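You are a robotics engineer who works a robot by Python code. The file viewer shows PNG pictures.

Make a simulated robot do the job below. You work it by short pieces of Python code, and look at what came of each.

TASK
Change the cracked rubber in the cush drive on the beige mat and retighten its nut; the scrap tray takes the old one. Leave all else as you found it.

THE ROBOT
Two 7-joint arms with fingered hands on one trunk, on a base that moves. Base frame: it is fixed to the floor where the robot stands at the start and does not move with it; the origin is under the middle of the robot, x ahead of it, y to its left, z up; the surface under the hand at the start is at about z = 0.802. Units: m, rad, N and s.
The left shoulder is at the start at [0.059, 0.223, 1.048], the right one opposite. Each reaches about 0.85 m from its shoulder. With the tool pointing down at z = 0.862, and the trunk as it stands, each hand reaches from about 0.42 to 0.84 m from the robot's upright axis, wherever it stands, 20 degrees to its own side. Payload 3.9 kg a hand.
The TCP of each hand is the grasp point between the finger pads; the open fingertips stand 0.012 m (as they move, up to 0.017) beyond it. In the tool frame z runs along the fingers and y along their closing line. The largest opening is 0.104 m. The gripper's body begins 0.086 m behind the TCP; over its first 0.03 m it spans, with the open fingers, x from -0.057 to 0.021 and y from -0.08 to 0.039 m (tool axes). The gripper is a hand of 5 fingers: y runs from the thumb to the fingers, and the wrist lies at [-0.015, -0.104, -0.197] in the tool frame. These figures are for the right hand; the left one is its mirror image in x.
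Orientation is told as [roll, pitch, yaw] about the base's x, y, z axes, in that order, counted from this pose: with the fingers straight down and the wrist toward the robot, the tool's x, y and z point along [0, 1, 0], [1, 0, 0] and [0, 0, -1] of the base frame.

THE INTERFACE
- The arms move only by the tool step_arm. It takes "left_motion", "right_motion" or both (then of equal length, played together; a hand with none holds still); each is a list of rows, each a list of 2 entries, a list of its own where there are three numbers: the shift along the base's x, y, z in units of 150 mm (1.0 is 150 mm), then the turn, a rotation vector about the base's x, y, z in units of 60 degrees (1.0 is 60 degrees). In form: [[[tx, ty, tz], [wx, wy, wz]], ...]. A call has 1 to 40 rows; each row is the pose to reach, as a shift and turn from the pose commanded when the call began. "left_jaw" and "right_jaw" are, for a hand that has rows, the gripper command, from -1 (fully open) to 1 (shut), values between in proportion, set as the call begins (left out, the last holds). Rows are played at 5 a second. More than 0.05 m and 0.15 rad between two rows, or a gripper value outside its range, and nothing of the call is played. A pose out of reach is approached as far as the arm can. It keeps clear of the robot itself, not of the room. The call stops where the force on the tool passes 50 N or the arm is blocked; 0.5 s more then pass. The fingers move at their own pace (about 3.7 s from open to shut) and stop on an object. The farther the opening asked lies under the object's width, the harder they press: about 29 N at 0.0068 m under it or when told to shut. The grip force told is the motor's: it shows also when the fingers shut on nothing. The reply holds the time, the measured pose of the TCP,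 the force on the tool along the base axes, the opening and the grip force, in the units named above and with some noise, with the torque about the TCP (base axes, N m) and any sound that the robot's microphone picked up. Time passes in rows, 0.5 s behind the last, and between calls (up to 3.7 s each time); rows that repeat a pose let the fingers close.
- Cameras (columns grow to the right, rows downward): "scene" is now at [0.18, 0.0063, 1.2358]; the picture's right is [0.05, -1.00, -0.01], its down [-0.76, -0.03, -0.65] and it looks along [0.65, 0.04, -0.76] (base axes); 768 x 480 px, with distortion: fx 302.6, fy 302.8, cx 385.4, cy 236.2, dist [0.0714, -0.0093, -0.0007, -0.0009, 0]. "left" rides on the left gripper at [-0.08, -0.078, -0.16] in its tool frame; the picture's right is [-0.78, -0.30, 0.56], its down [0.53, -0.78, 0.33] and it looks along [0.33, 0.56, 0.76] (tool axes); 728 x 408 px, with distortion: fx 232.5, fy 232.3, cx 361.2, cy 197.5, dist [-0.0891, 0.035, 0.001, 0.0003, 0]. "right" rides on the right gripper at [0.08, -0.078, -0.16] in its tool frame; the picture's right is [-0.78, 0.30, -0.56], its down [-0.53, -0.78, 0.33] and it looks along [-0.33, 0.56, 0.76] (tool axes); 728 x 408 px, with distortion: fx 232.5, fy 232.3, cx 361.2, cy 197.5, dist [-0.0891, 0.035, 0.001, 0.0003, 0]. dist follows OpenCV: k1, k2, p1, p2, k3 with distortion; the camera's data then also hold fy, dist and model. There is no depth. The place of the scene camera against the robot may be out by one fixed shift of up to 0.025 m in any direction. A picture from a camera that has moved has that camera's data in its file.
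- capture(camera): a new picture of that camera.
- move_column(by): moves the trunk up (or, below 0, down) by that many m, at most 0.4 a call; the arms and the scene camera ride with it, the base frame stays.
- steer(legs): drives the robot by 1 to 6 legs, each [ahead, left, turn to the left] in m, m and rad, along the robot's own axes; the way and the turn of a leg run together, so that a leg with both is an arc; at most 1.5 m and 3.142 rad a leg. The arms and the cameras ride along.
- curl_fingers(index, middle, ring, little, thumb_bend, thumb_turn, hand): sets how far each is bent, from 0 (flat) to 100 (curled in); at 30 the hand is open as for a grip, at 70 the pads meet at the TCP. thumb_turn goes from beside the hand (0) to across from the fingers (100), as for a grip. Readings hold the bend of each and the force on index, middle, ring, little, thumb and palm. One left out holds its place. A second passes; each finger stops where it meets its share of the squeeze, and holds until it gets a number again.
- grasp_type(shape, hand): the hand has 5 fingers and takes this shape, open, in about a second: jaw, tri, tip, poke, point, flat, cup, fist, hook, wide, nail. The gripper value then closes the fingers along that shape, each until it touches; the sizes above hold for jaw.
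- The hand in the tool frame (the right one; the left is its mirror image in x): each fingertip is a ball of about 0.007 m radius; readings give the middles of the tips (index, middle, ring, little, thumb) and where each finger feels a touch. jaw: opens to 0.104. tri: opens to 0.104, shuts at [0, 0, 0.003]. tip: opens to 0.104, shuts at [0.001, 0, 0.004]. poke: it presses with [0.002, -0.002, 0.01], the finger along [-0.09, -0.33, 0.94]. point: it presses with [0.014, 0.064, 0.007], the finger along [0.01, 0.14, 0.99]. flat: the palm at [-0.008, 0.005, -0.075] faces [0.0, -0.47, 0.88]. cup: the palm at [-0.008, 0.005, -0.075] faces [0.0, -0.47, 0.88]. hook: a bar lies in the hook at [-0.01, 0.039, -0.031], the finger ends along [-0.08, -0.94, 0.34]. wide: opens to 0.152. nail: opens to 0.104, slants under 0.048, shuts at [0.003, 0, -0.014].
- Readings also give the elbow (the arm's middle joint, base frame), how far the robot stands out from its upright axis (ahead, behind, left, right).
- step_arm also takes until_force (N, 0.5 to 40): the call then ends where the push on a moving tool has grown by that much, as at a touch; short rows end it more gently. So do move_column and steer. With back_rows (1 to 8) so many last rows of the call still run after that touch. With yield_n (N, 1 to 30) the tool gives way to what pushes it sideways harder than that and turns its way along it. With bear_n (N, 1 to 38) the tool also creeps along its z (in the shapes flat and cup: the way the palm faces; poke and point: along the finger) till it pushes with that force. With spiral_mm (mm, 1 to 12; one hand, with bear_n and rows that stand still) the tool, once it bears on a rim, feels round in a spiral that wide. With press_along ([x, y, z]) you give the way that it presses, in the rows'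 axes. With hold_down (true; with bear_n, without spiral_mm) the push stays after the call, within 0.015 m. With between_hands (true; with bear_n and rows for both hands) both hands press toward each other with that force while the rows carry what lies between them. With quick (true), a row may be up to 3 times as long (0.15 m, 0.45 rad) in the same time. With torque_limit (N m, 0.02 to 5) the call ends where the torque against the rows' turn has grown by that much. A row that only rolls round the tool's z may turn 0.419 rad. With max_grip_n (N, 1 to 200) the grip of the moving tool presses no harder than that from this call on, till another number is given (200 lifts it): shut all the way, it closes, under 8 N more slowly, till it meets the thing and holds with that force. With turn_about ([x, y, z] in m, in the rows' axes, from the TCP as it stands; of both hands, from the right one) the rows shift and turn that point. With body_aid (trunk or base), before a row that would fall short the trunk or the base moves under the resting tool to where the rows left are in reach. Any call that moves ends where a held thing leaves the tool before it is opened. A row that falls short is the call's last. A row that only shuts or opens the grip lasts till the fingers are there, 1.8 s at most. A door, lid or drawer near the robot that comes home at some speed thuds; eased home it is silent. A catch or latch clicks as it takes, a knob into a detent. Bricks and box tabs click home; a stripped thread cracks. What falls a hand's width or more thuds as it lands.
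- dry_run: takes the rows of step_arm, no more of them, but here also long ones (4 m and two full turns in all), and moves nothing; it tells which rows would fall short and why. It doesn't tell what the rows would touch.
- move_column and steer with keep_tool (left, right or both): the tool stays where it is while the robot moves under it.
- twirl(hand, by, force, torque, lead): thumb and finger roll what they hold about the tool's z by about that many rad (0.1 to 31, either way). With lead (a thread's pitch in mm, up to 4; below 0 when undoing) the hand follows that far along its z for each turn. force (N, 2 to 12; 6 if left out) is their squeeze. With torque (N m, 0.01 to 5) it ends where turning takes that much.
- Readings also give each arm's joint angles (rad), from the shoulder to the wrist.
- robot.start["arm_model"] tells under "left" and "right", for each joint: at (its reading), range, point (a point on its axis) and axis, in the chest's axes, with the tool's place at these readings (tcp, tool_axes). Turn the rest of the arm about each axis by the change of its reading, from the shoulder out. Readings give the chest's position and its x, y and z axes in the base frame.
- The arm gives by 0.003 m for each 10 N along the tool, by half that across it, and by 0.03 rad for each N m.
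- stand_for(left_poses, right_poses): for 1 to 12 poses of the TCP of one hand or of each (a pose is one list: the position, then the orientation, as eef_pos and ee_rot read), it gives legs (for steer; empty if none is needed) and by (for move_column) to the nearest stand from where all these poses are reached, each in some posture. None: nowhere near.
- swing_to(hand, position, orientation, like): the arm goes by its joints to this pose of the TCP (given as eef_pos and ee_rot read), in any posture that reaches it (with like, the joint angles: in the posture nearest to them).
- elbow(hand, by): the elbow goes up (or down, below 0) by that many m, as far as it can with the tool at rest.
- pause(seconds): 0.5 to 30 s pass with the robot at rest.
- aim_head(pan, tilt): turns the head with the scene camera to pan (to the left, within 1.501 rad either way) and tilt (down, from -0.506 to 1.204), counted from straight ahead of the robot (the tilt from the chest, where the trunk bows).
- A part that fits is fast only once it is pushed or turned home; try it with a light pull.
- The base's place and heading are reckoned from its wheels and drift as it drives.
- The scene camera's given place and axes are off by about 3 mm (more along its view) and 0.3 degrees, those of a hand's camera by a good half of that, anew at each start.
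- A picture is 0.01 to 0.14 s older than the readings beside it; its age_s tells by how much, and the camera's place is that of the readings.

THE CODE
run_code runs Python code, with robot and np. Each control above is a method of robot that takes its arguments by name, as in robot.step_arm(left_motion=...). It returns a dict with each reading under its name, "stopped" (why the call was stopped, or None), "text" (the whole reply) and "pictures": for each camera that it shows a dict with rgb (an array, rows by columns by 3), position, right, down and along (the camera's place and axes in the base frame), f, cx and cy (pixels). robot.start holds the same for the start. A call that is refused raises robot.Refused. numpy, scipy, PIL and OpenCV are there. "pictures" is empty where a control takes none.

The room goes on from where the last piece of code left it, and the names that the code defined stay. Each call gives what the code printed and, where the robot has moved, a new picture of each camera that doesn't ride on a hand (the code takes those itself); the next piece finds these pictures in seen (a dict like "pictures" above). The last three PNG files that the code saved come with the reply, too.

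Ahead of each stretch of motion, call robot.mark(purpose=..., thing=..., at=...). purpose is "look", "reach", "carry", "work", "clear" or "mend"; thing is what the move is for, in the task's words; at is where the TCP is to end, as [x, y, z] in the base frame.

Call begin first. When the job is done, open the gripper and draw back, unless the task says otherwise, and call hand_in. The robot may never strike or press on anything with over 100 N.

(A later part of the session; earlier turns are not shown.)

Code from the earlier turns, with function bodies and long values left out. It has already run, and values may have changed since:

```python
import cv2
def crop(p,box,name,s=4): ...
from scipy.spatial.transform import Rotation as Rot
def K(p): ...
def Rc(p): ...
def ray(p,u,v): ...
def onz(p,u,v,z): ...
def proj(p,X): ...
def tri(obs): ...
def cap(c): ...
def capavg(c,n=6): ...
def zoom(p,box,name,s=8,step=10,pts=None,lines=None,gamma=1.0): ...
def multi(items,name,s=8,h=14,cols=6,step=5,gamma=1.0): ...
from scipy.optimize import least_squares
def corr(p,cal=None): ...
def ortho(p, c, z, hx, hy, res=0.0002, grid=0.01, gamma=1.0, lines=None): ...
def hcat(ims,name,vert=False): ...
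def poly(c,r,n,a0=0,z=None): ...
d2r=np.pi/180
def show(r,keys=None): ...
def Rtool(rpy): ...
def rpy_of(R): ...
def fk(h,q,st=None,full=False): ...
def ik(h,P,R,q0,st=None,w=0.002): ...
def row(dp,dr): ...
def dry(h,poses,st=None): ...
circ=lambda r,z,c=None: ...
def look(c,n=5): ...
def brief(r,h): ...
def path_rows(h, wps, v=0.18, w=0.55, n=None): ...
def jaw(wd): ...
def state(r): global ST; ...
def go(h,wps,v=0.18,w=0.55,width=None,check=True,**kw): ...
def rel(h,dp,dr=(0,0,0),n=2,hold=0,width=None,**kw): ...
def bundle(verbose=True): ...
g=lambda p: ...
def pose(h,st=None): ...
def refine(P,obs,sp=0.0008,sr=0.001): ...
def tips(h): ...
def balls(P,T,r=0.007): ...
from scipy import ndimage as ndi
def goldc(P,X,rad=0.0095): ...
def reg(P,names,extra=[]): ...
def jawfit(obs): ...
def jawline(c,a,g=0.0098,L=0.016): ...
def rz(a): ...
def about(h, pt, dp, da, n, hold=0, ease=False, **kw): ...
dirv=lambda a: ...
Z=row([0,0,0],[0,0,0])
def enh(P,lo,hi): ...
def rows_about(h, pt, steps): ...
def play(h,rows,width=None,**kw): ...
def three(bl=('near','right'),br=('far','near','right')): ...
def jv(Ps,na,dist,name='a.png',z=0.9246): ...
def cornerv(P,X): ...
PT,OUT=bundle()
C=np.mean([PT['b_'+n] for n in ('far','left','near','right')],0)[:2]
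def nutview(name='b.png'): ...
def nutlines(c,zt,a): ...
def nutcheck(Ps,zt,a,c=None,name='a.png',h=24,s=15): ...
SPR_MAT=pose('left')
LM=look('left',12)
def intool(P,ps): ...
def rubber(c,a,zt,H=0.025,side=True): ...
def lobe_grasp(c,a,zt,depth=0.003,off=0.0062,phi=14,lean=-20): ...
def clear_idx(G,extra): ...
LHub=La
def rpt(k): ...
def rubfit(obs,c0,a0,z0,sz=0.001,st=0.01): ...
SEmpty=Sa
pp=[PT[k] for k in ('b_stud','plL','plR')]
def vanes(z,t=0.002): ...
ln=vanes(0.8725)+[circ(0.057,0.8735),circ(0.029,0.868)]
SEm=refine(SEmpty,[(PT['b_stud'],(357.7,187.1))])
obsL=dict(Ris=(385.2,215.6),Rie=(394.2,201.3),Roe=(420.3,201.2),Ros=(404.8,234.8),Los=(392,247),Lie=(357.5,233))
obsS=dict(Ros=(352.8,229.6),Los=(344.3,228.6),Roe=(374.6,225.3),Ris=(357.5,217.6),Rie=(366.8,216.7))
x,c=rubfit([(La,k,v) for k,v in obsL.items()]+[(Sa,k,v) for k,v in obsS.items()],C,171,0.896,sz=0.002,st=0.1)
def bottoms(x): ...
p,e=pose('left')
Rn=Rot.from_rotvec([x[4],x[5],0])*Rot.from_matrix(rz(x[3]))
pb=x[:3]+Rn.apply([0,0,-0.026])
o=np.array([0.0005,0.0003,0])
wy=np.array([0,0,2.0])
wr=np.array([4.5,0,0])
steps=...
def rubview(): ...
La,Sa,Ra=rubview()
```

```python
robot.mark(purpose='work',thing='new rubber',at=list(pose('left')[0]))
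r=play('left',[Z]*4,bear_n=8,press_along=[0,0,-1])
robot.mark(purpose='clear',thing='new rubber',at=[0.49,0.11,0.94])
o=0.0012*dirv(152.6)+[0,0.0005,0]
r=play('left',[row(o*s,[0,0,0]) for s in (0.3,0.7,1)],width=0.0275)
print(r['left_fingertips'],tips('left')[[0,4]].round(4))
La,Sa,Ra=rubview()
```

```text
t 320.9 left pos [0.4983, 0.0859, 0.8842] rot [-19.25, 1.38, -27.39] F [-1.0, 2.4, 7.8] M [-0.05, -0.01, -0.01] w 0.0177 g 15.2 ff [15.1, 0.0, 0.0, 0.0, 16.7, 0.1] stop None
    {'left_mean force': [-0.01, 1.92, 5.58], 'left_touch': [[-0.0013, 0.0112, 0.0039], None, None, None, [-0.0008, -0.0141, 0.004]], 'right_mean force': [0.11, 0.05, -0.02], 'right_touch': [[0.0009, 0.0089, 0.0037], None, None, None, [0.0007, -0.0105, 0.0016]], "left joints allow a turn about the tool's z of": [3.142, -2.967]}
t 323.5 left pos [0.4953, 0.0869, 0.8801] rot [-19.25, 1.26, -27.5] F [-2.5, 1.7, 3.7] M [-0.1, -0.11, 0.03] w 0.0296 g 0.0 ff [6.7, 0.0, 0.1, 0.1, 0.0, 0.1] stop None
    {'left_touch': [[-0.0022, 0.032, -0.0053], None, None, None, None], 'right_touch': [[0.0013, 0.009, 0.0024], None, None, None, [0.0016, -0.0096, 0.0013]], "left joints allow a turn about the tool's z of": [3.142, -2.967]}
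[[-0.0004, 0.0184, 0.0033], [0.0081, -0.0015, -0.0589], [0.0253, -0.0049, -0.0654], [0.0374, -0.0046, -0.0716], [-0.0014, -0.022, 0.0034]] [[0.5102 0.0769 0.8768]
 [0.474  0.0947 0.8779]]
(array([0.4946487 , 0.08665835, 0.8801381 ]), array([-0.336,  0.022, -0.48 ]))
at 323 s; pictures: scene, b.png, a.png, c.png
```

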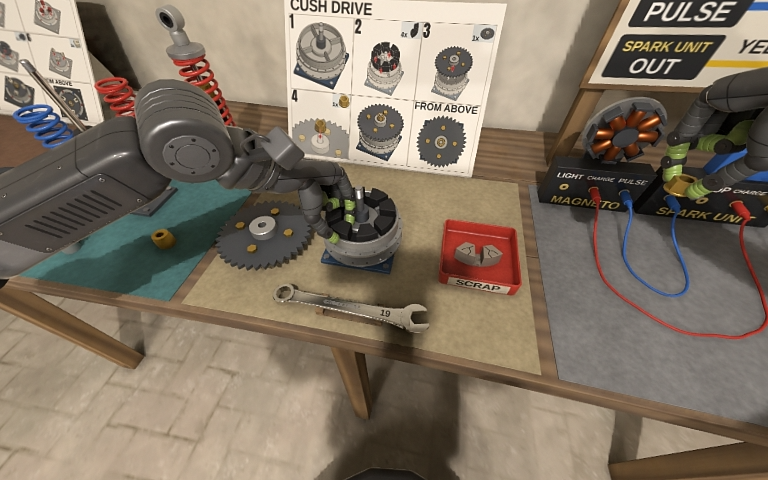

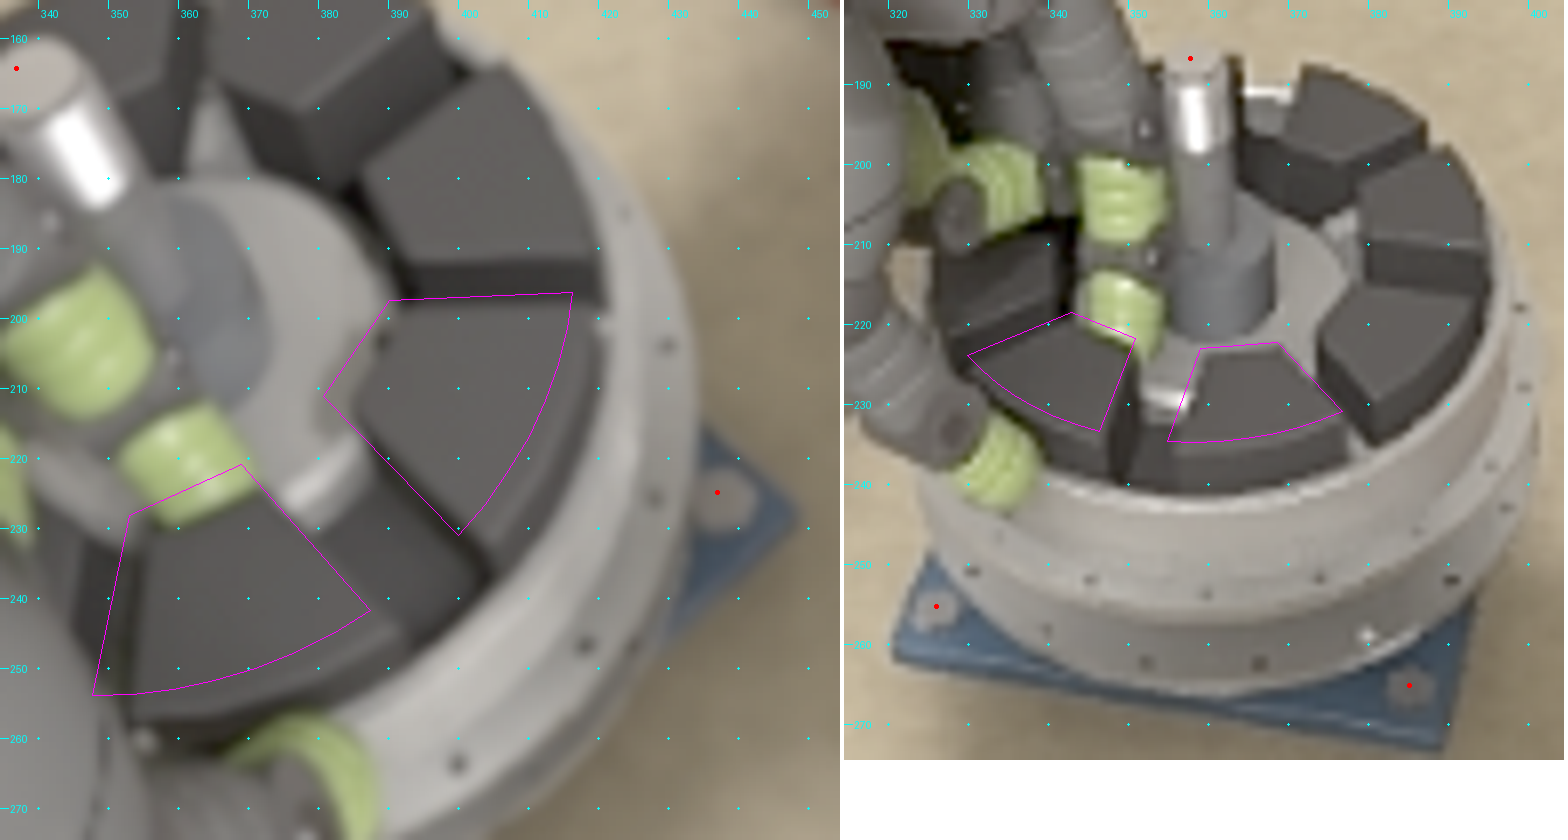

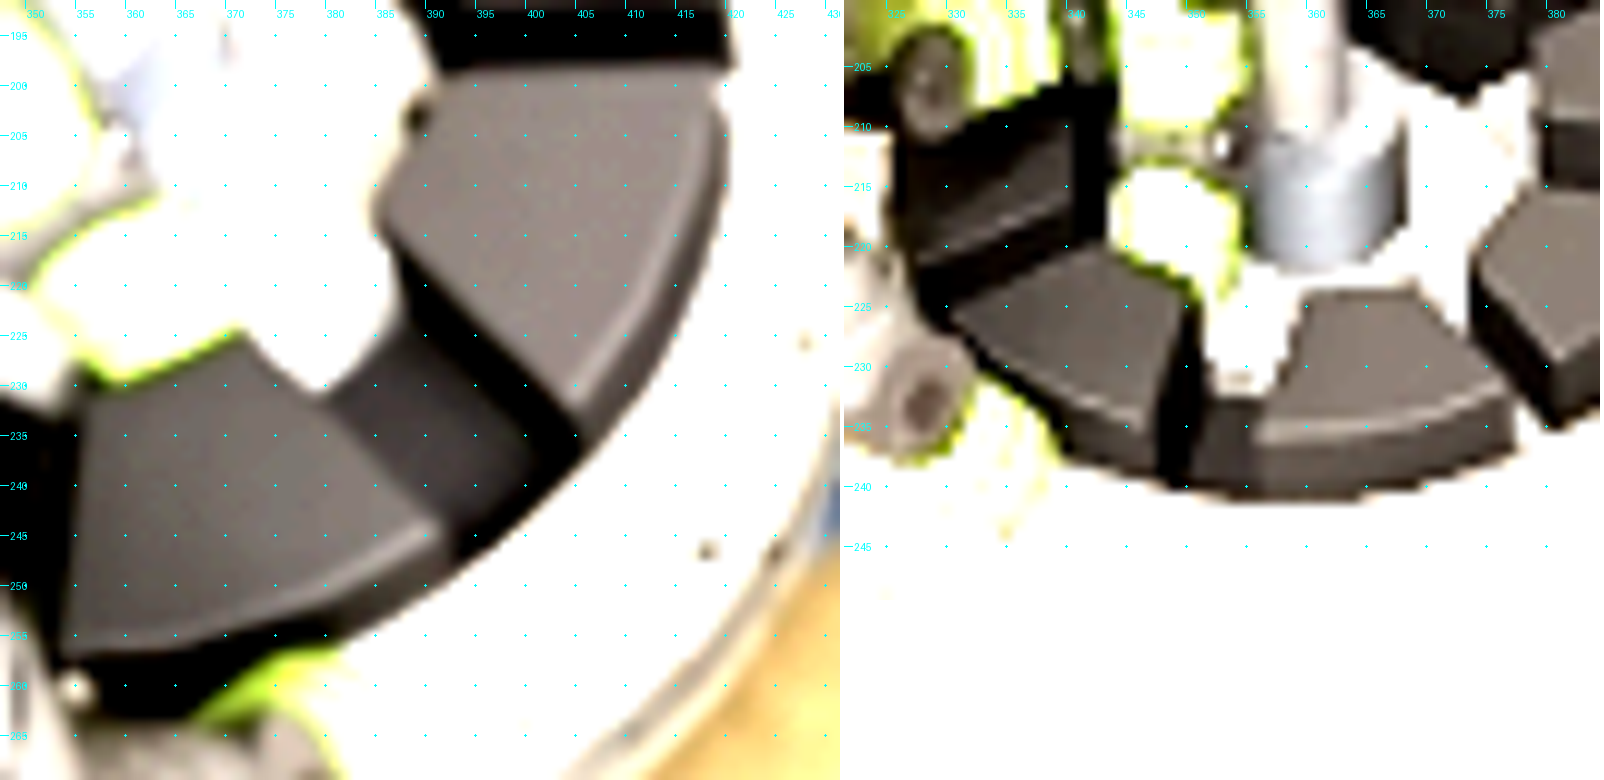

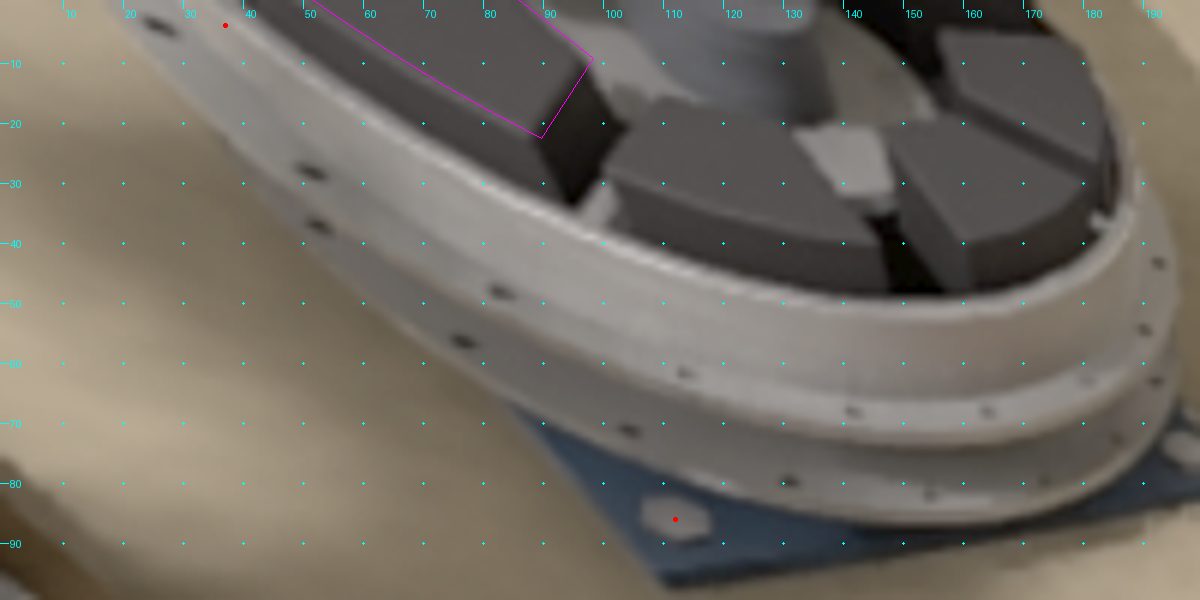

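```python
p,e=pose('left'); E=list(e/d2r)
r=go('left',[[*(p+[0.0006,0,0.007]),*E],[*(p+[0.001,0.0005,0.016]),*E],[*(p+[0,0.006,0.032]),*E],[0.497,0.135,0.935,-14,1,-33]],v=0.06)
robot.mark(purpose='reach',thing='sprocket',at=list(SPR_MAT[0]))
r=robot.grasp_type(shape='tri',hand='left'); state(r)
La=look('left',20);Sa=look('scene',20);Ra=look('right',10)
ln=sum([rubber(C,171.3+90*k,0.8848,side=False) for k in range(4)],[])
u,v=proj(La,[*C,0.885])[0]
hcat([zoom(La,(u-75,v-65,u+75,v+75),'/tmp/1.jpg',6,10,lines=ln,pts=pp,gamma=0.55),zoom(Sa,(315,180,405,275),'/tmp/1.jpg',8,10,lines=ln,pts=pp,gamma=0.55)],'b.png')
zoom(La,(u-75,v-65,u+75,v+75),'a.png',7,50,gamma=0.5)
```

```text
t 325.6 left pos [0.4976, 0.1356, 0.9347] rot [-13.75, 1.38, -33.12] F [0.5, -0.4, 0.5] M [0.03, 0.0, -0.01] w 0.0283 g 0.0 ff [0.1, 0.0, 0.0, 0.1, 0.0, 0.0] stop None
    {'right_touch': [[0.0013, 0.0089, 0.0032], None, None, None, [0.0009, -0.0098, 0.002]], "left joints allow a turn about the tool's z of": [2.967, -3.142]}
at 326 s; pictures: scene, b.png, a.png
```

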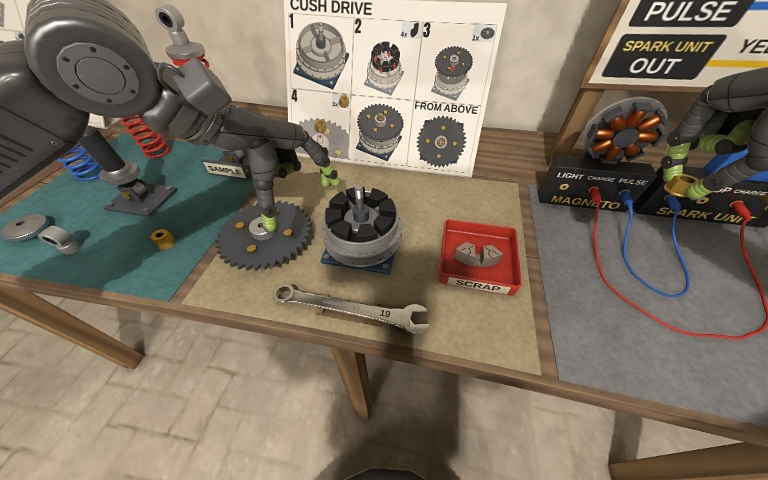

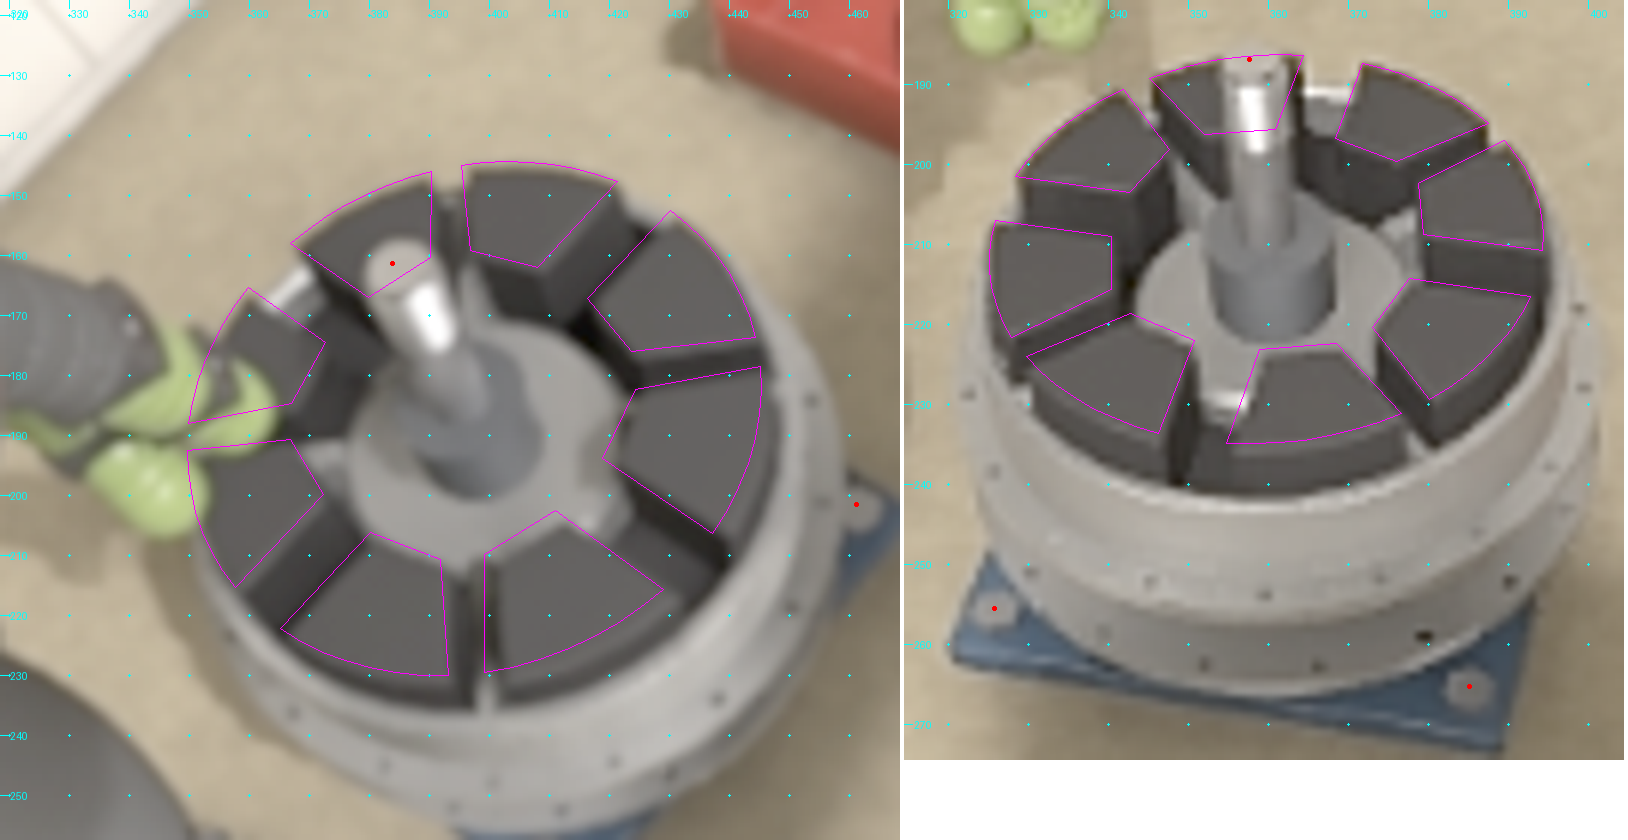

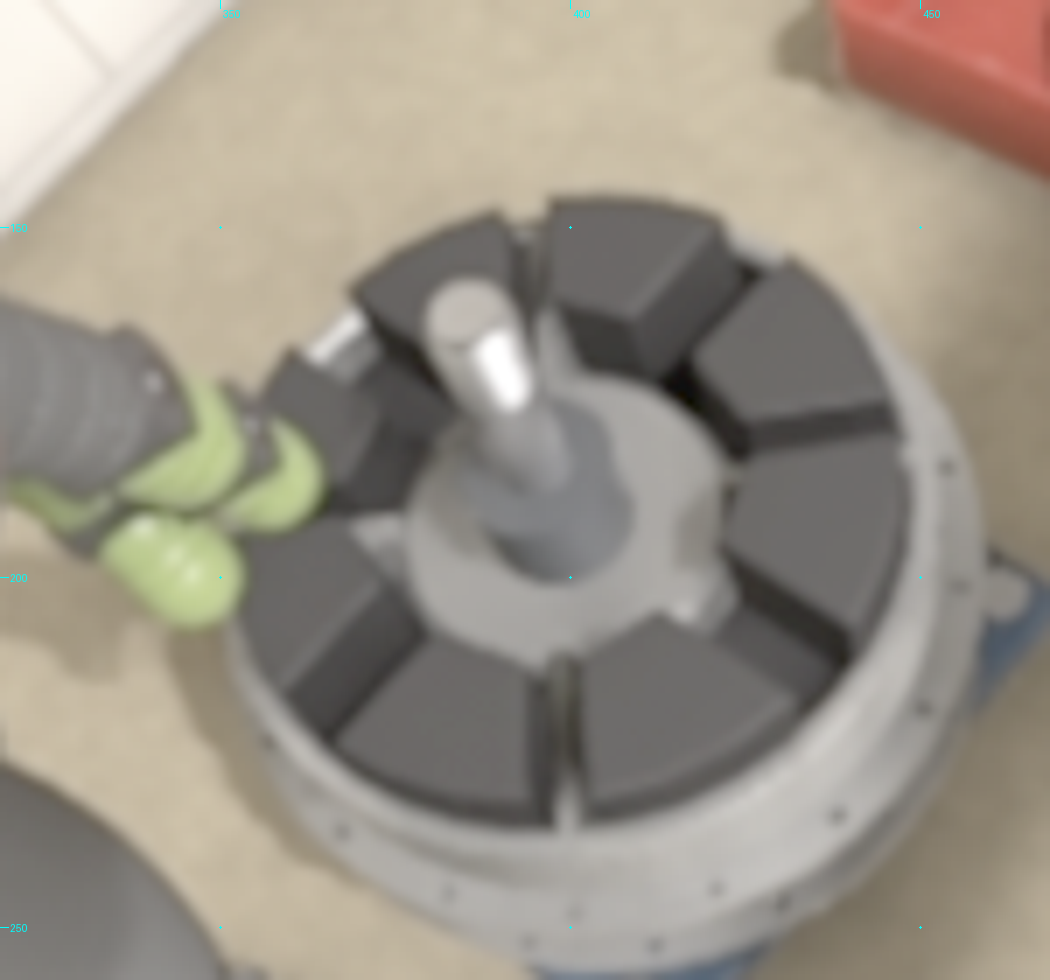

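```python
BL={n:PT['b_'+n]-np.r_[C,0.903] for n in ('far','left','near','right')}
def sprfit(Ps,c0,sz=0.001,st=0.005,a0=0):
    obs=[]
    for P,ns in Ps:
        for n in ns:
            uv=goldc(P,np.array(c0)+rz(a0)@BL[n])
            if uv is not None: obs.append((P,n,uv))
    def f(x): return np.r_[np.concatenate([(proj(P,x[:3]+Rot.from_rotvec(x[3:]).apply(BL[n]))[0]-uv)/0.25 for P,n,uv in obs]),(x[2]-c0[2])/sz,x[3:5]/st]
    s=least_squares(f,np.r_[c0,0,0,a0*d2r],x_scale=[.001]*3+[.01]*3); print('sprocket',s.x[:3].round(4),(s.x[3:]/d2r).round(2),(s.fun[:-3]*.25).round(1),[o[2].round(1) for o in obs]); return s.x
xs=sprfit([(LM,['far','near','right'])],[0.5245,0.2285,0.840])
t=np.r_[xs[:2]+[-0.0004,0.0002],0.8455]
r=go('left',[[0.515,0.20,0.915,-4,0,-48],[t[0],t[1],0.872,0,0,-54]],v=0.07,w=0.3,width=0.054,max_grip_n=200)
La=look('left',8); xs=sprfit([(La,['far','near','right'])],xs[:3]); print(pose('left'))
```

```text
sprocket [0.5242 0.2288 0.8388] [-0.12  0.04 -0.  ] [-0.3  0.3 -0.2 -0.   0.4 -0.2] [array([335.5, 230. ]), array([417.4, 260.3]), array([386.9, 196. ])]
t 329.7 left pos [0.526, 0.2274, 0.872] rot [-0.17, -0.17, -53.8] F [0.2, 0.2, -0.3] M [0.05, 0.01, -0.03] w 0.052 g 0.0 ff [0.1, 0.0, 0.0, 0.0, 0.0, 0.1] stop None
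    {'right_touch': [[0.0013, 0.0094, 0.0032], None, None, None, [0.0013, -0.0103, 0.0022]], "left joints allow a turn about the tool's z of": [2.618, -3.142]}
sprocket [0.5247 0.2294 0.8386] [-0.08  0.03  0.49] [-0.1  0.1 -0.1 -0.1  0.2 -0.1] [array([352.4, 238. ]), array([430.8, 266.4]), array([401.1, 207.2])]
(array([0.52604533, 0.22757308, 0.87154562]), array([-0.003, -0.003, -0.939]))
at 330 s; pictures: scene
```

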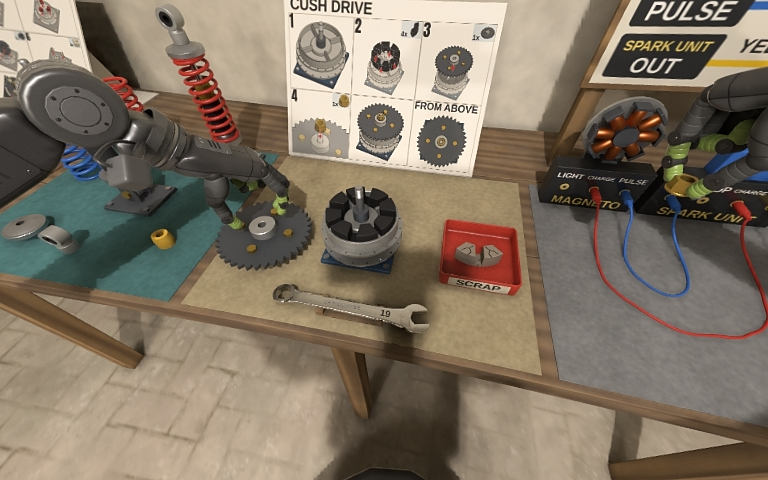

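```python
r=go('left',[[0.5246,0.2293,0.86,0,0,-53.8],[0.5244,0.2293,0.845,0,0,-53.8]],v=0.04,width=0.049,until_force=3)
r=play('left',[Z]*5,width=0)
La=look('left',8); xs=sprfit([(La,['far','near','right'])],xs[:3]); p,e=pose('left'); print(p,e/d2r,r['left_fingertips'])
zoom(La,(290,150,470,330),'a.png',4,10)
```

```text
t 331.2 left pos [0.5232, 0.2293, 0.8441] rot [0.06, 0.29, -53.86] F [-0.4, 0.5, 0.0] M [0.0, -0.01, 0.0] w 0.0491 g 0.1 ff [0.0, 0.0, 0.0, 0.0, 0.1, 0.0] stop None
    {'right_touch': [[0.001, 0.0085, 0.0026], None, None, None, [0.0005, -0.009, 0.0015]], "left joints allow a turn about the tool's z of": [2.793, -3.142]}
t 333.5 left pos [0.5228, 0.2295, 0.8441] rot [0.17, 0.29, -53.86] F [0.1, 1.4, 0.8] M [-0.03, -0.02, -0.03] w 0.0307 g 24.1 ff [11.8, 13.3, 0.0, 0.0, 27.1, 0.0] stop None
    {'left_mean force': [0.49, 0.09, 0.23], 'left_touch': [[-0.0072, 0.0205, 0.0045], [0.0081, 0.0202, 0.0045], None, None, [0.0006, -0.0193, 0.0023]], 'right_mean force': [-0.04, -0.03, -0.21], 'right_touch': [[0.0007, 0.0087, 0.0033], None, None, None, [-0.0003, -0.01, 0.0018]], "left joints allow a turn about the tool's z of": [2.793, -3.142]}
sprocket [0.5246 0.2294 0.8383] [-0.16 -0.04  0.03] [-0.2  0.3 -0.2 -0.1  0.4 -0.2] [array([335.6, 229.5]), array([417.3, 259.7]), array([386.8, 195.8])]
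[0.5233977  0.22976752 0.84477886] [  0.17188734   0.2864789  -53.85803274] [[-0.0094, 0.0229, 0.0049], [0.0102, 0.0236, 0.0042], [0.0245, -0.0065, -0.0649], [0.0378, -0.0064, -0.0695], [0.0004, -0.0239, 0.0034]]
at 334 s; pictures: scene, a.png
```

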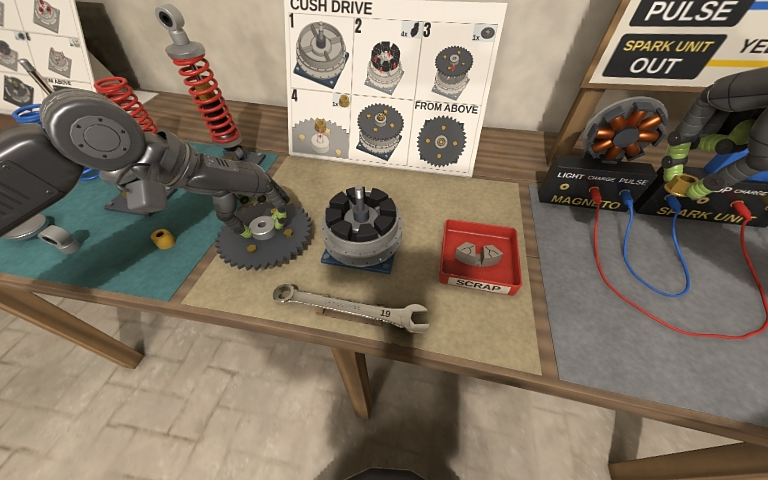

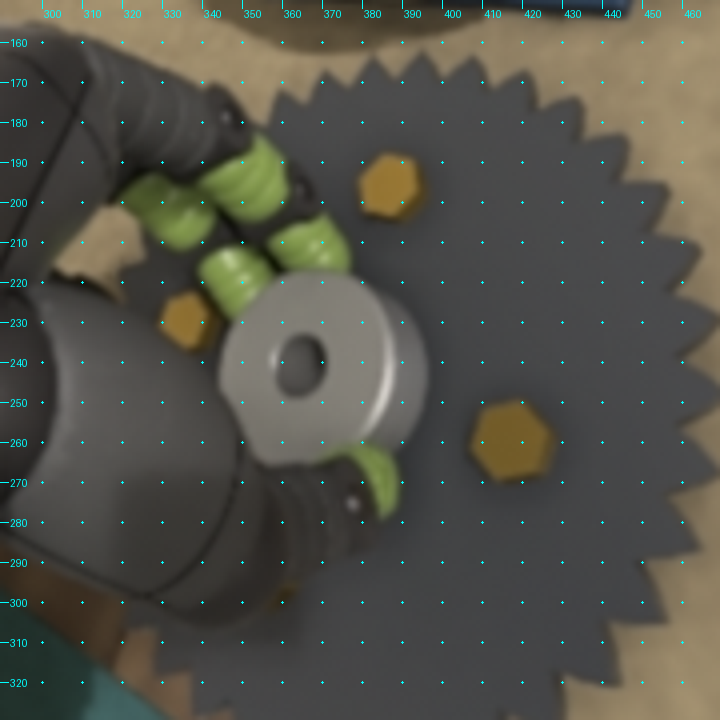

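```python
off=p-xs[:3]; E=list(e/d2r); t=np.r_[C+off[:2],0.958]; print(off)
robot.mark(purpose='carry',thing='sprocket',at=[t[0],t[1],0.909])
r=go('left',[[*(p+[0,0,0.012]),*E],[0.524,0.228,0.93,*E],[0.526,0.18,0.983,*E],[t[0],t[1]+0.02,0.99,*E],[t[0],t[1],0.975,*E],[*t,*E]],v=0.11)
def sprview(z):
    La=look('left',8);Sa=look('scene',12);Ra=look('right',8)
    p,e=pose('left'); c0=p-off; print(p,e/d2r)
    pp=[PT[k] for k in ('plL','plR','m_FL','m_FR','postR','m_BR','ring','jaw1','jaw2')]
    bp=[np.r_[C,c0[2]]+BL[n] for n in BL]
    zoom(La,(300,60,620,380),'a.png',4,20,pts=pp+bp); zoom(Sa,(300,140,420,280),'b.png',8,10,pts=pp+bp,gamma=0.6,lines=[circ(0.021,c0[2]+0.0085)]); zoom(Ra,(20,0,240,110),'c.png',6,gamma=0.6,pts=pp)
    return La,Sa,Ra,c0
La,Sa,Ra,c0=sprview(0)
```

```text
[-0.00117587  0.00032285  0.00649735]
t 337.0 left pos [0.5321, 0.0631, 0.9592] rot [0.06, 0.23, -53.8] F [0.2, 1.1, -9.3] M [0.0, 0.06, -0.03] w 0.0288 g 29.1 ff [15.3, 16.1, 0.1, 0.1, 26.7, 0.0] stop None
    {'left_touch': [[-0.0066, 0.0202, 0.0037], [0.0073, 0.0213, 0.004], None, None, [-0.0007, -0.0196, 0.0032]], 'right_touch': [[-0.0004, 0.0088, 0.0029], None, None, None, [-0.001, -0.0101, 0.0012]], "left joints allow a turn about the tool's z of": [1.92, -3.316]}
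[0.53177276 0.06236434 0.95903598] [  0.05729578   0.22918312 -53.80073696]
at 337 s; pictures: scene, a.png, b.png, c.png
```

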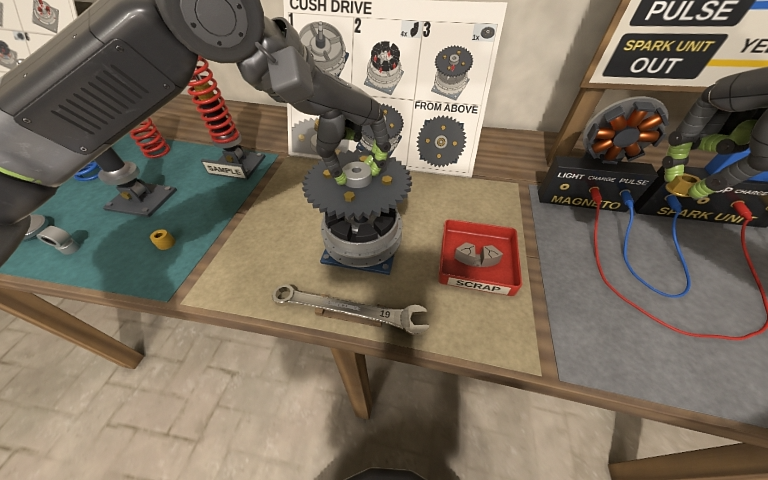

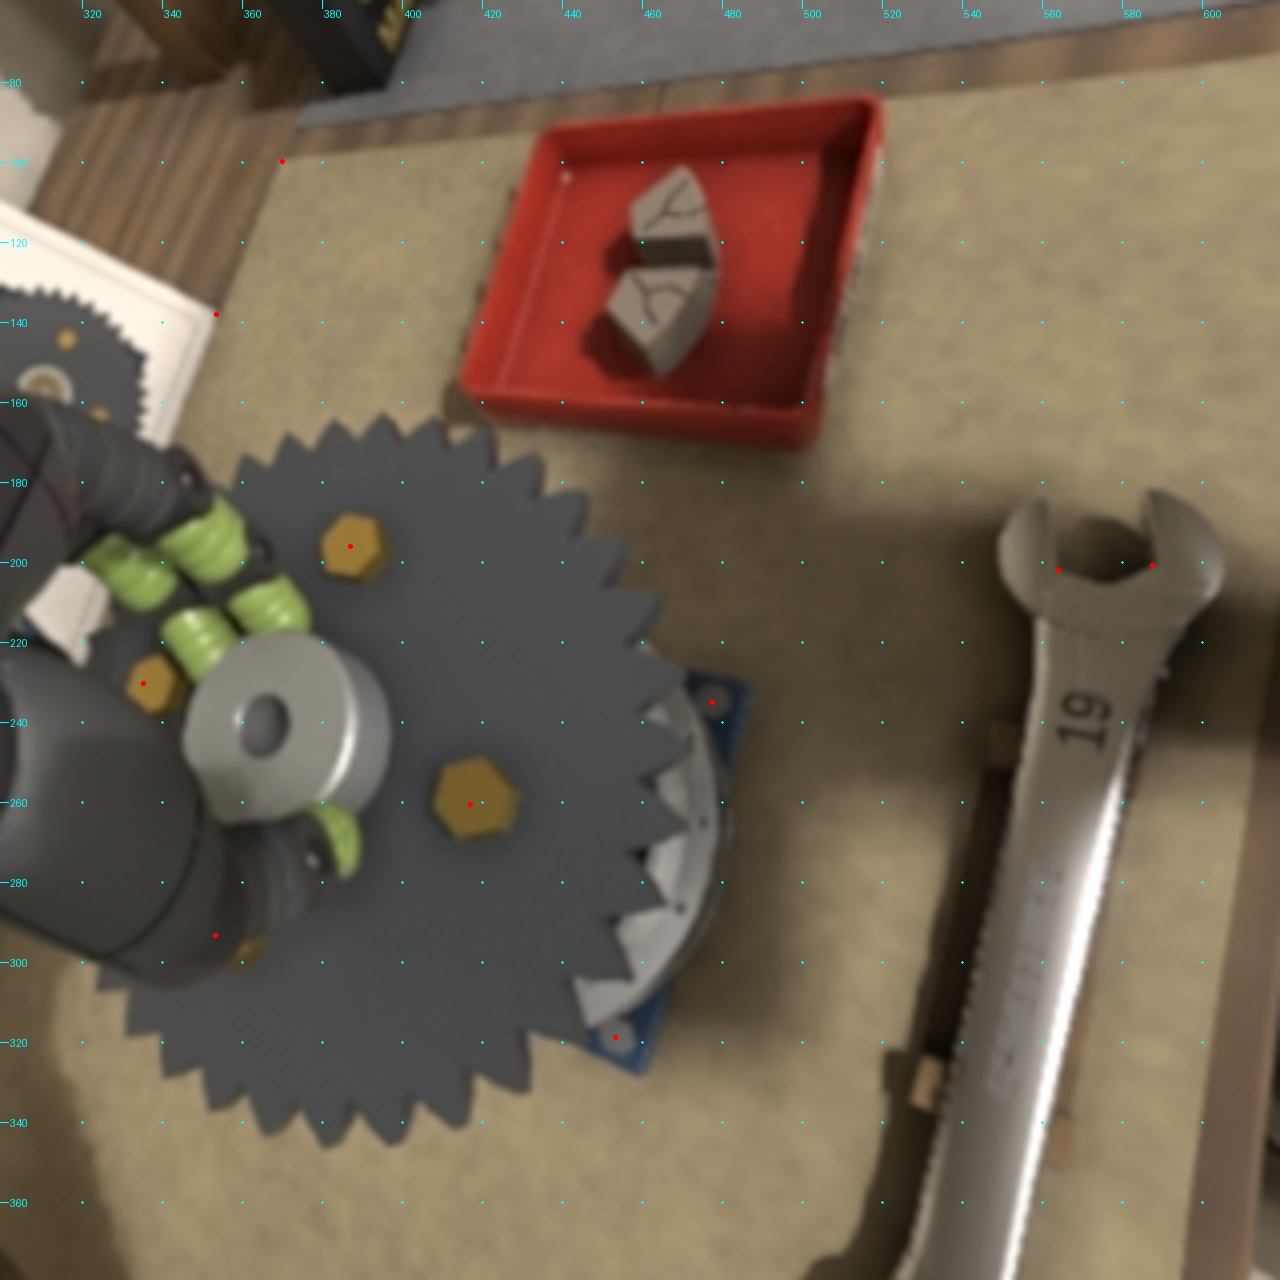

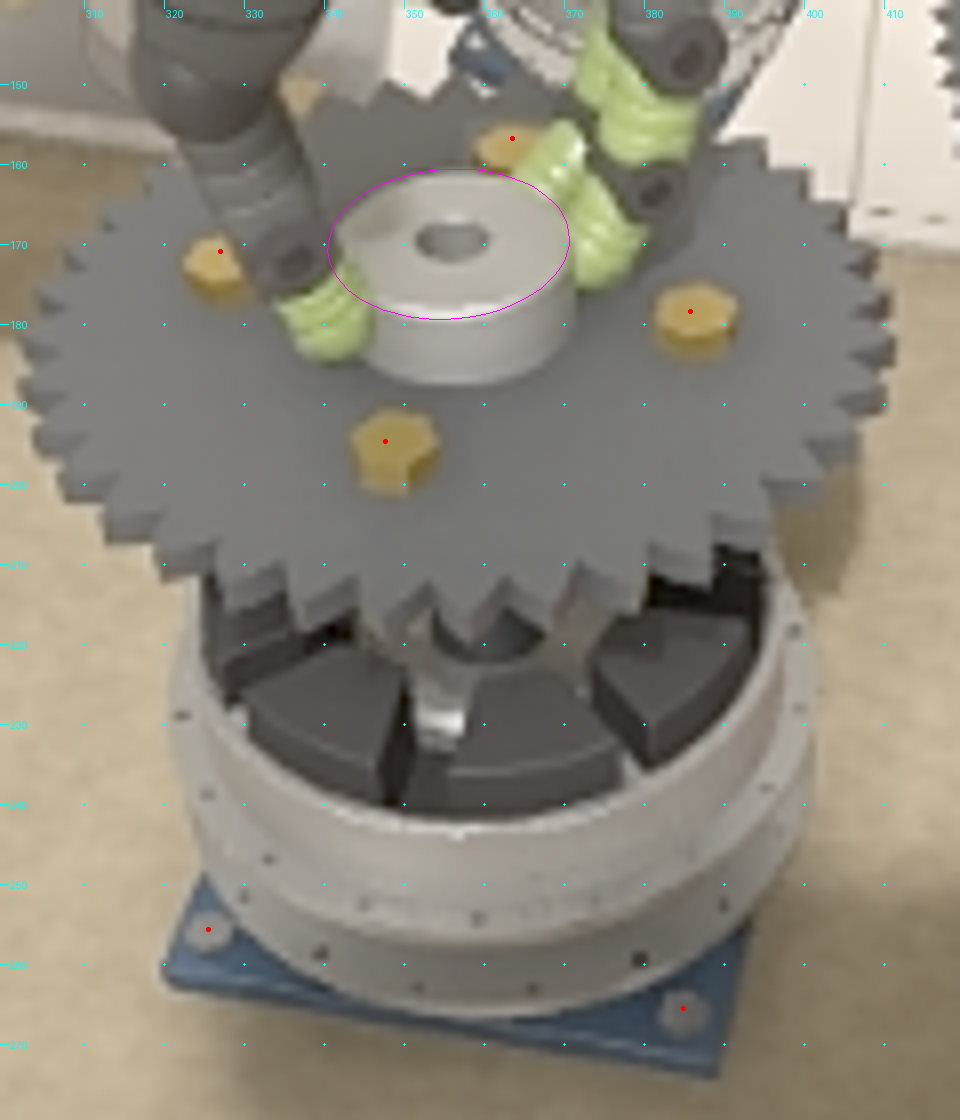

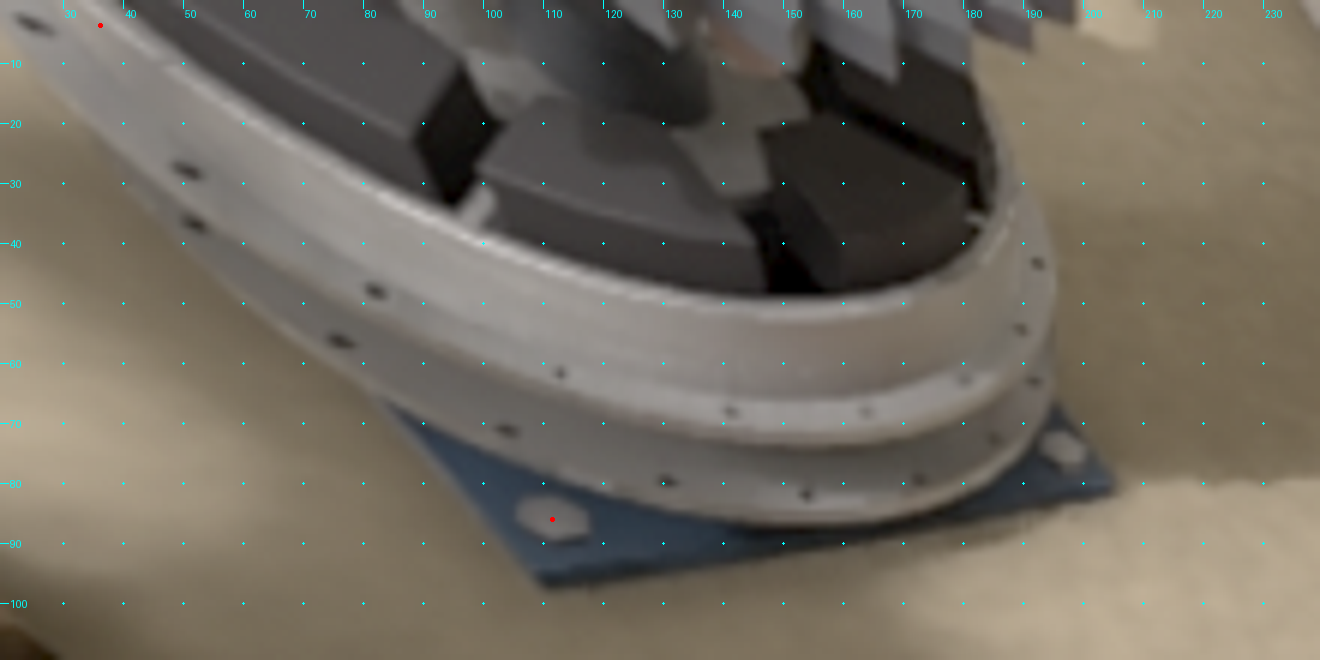

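```python
def greyc(P,X,rad=0.0075):
    # centre of a grey bolt on the blue plate
    uv=proj(P,poly(X,rad,24)); u0,v0=np.floor(uv.min(0)).astype(int)-2; u1,v1=np.ceil(uv.max(0)).astype(int)+3
    a=cv2.resize(P['rgb'][v0:v1,u0:u1].astype(np.float32),None,fx=6,fy=6,interpolation=cv2.INTER_CUBIC)[...,0]
    c=(proj(P,X)[0]-[u0,v0]+.5)*6; mask=np.zeros(a.shape,np.uint8); cv2.fillPoly(mask,[((uv-[u0,v0]+.5)*6).astype(np.int32)],1)
    th=(a[int(c[1]),int(c[0])]+np.percentile(a[mask>0],8))/2; m=(a>th)&(mask>0); m=ndi.binary_opening(m,iterations=6)
    lab,n=ndi.label(m); m=lab==lab[int(c[1]),int(c[0])]; yy,xx=np.nonzero(m); return np.array([(xx.mean()+.5)/6-.5+u0,(yy.mean()+.5)/6-.5+v0])
def regp(P,ks=('plL','plR')):
    o=[(PT[k],greyc(P,PT[k])) for k in ks]; print([(b-proj(P,a)[0]).round(1) for a,b in o]); return refine(P,o,0.0007,0.001)
La=regp(La);Sa=regp(Sa)
xs=sprfit([(La,['far','near','right']),(Sa,['near','right'])],c0,sz=0.002,st=0.02); print(C-xs[:2])
```

```text
[array([-0.3, -1.3]), array([-1.1,  0.3])]
refine [-0.0008  0.0003  0.0007  0.0002  0.0004 -0.0001] [-0.3  0.6  0.4 -0.6]
[array([-0.1,  0.1]), array([0.1, 0.7])]
refine [ 0.0003 -0.      0.0002 -0.0001 -0.0004  0.0001] [ 0.1  0.2 -0.1 -0.3]
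sprocket [0.5311 0.0618 0.9516] [-1.47  1.28  0.71] [-0.2  0.2 -0.1 -0.1  0.1 -0.4 -0.2  0.1 -0.3  0.4] [array([337.2, 230.5]), array([418.2, 259.1]), array([387.2, 195.7]), array([348.5, 195.6]), array([386.5, 178.4])]
[0.00100477 0.00050153]
at 337 s; pictures: none, as the robot has not moved
```

```python
La=look('left',12);Sa=look('scene',12)
multi([cornerv(La,PT[k]) for k in ('plL','plR','m_BR','postR')]+[cornerv(Sa,PT[k]) for k in ('plL','plR')]+[cornerv(Sa,c0+BL[k]) for k in ('near','right')]+[cornerv(Sa,c0+[0,0,0.0085])]+[cornerv(La,c0+BL[k]) for k in ('far','near','right')],'a.png',11,12,6,gamma=0.7)
print([proj(La,PT[k])[0].round(1) for k in ('plL','plR','m_BR','postR')],[proj(Sa,PT[k])[0].round(1) for k in ('plL','plR')])
```

```text
[array([453.3, 318.8]), array([477.6, 235.1]), array([370.2,  99.8]), array([353.7, 138.1])] [array([325.6, 255.7]), array([385. , 265.6])]
at 337 s; pictures: a.png
```

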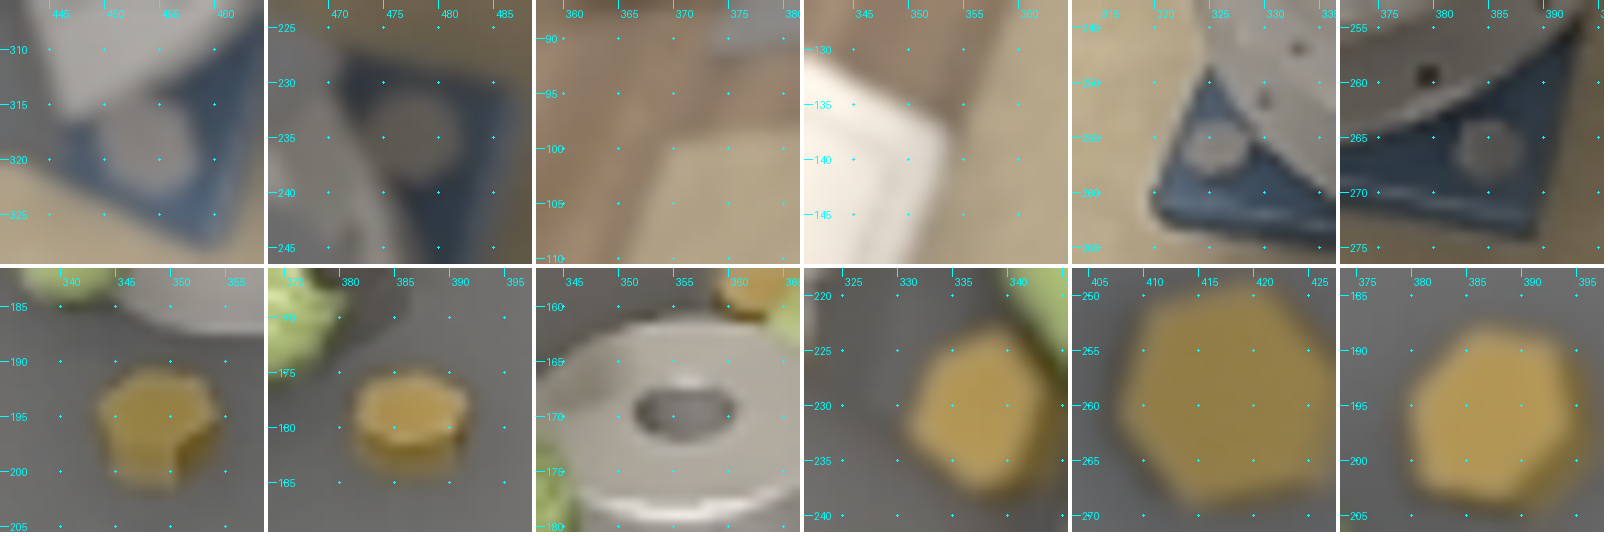

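```python
La=refine(La,[(PT['plL'],(453.8,318.5)),(PT['plR'],(477.5,234.7))]);Sa=refine(Sa,[(PT['plL'],(325.5,255.6)),(PT['plR'],(384.9,265.8))])
obs=[(La,'far',(336.3,230.3)),(La,'near',(417.2,258.9)),(La,'right',(386.7,195.5)),(Sa,'near',(348.6,194.2)),(Sa,'right',(386.5,178.3))]
def sprfit2(obs,c0,st=0.01):
    def f(x): return np.r_[np.concatenate([(proj(P,x[:3]+Rot.from_rotvec(x[3:]).apply(BL[n]))[0]-uv)/0.25 for P,n,uv in obs]),(x[2]-c0[2])/0.002,x[3:5]/st]
    s=least_squares(f,np.r_[c0,0,0,0],x_scale=[.001]*3+[.01]*3); print('sprocket',s.x[:3].round(4),(s.x[3:]/d2r).round(2),(s.fun[:-3]*.25).round(1)); return s.x
xs=sprfit2(obs,c0); o=np.r_[C-xs[:2],0]; print(o)
assert np.linalg.norm(o)<0.002
w=[0,0,-xs[5]]
r=play('left',[row(o+[0,0,-z],w) for z in (0.0005,0.002,0.004,0.006,0.008,0.010,0.012,0.015,0.018,0.021,0.024)],until_force=4)
La,Sa,Ra,c0=sprview(0)
```

```text
refine [ 0.0001  0.0003  0.0001  0.0002 -0.0001 -0.0002] [-0.3  0.   0.3  0.1]
refine [ 0.     -0.0001  0.     -0.0001 -0.      0.    ] [ 0.   0.2  0.  -0.2]
sprocket [0.5326 0.0618 0.9518] [-0.12  0.93  0.69] [-0.2  0.  -0.1 -0.2  0.2 -0.1 -0.2  0.3 -0.2 -0. ]
[-0.00046397  0.0005425   0.        ]
t 340.4 left pos [0.5313, 0.0628, 0.9352] rot [0.06, 0.34, -54.95] F [1.5, -0.6, -11.0] M [-0.05, -0.03, 0.02] w 0.0279 g 29.4 ff [15.5, 17.4, 0.0, 0.0, 25.2, 0.1] stop None
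    {'left_touch': [[-0.0059, 0.0204, 0.0037], [0.0078, 0.0205, 0.0036], None, None, [0.0009, -0.0188, 0.0035]], 'right_touch': [[0.0005, 0.0086, 0.0034], None, None, None, [-0.0011, -0.0105, 0.0016]], "left joints allow a turn about the tool's z of": [2.443, -3.316]}
[0.53097789 0.0627876  0.93440918] [  0.05729578   0.34377468 -54.94665255]
at 340 s; pictures: scene, a.png, b.png, c.png
```

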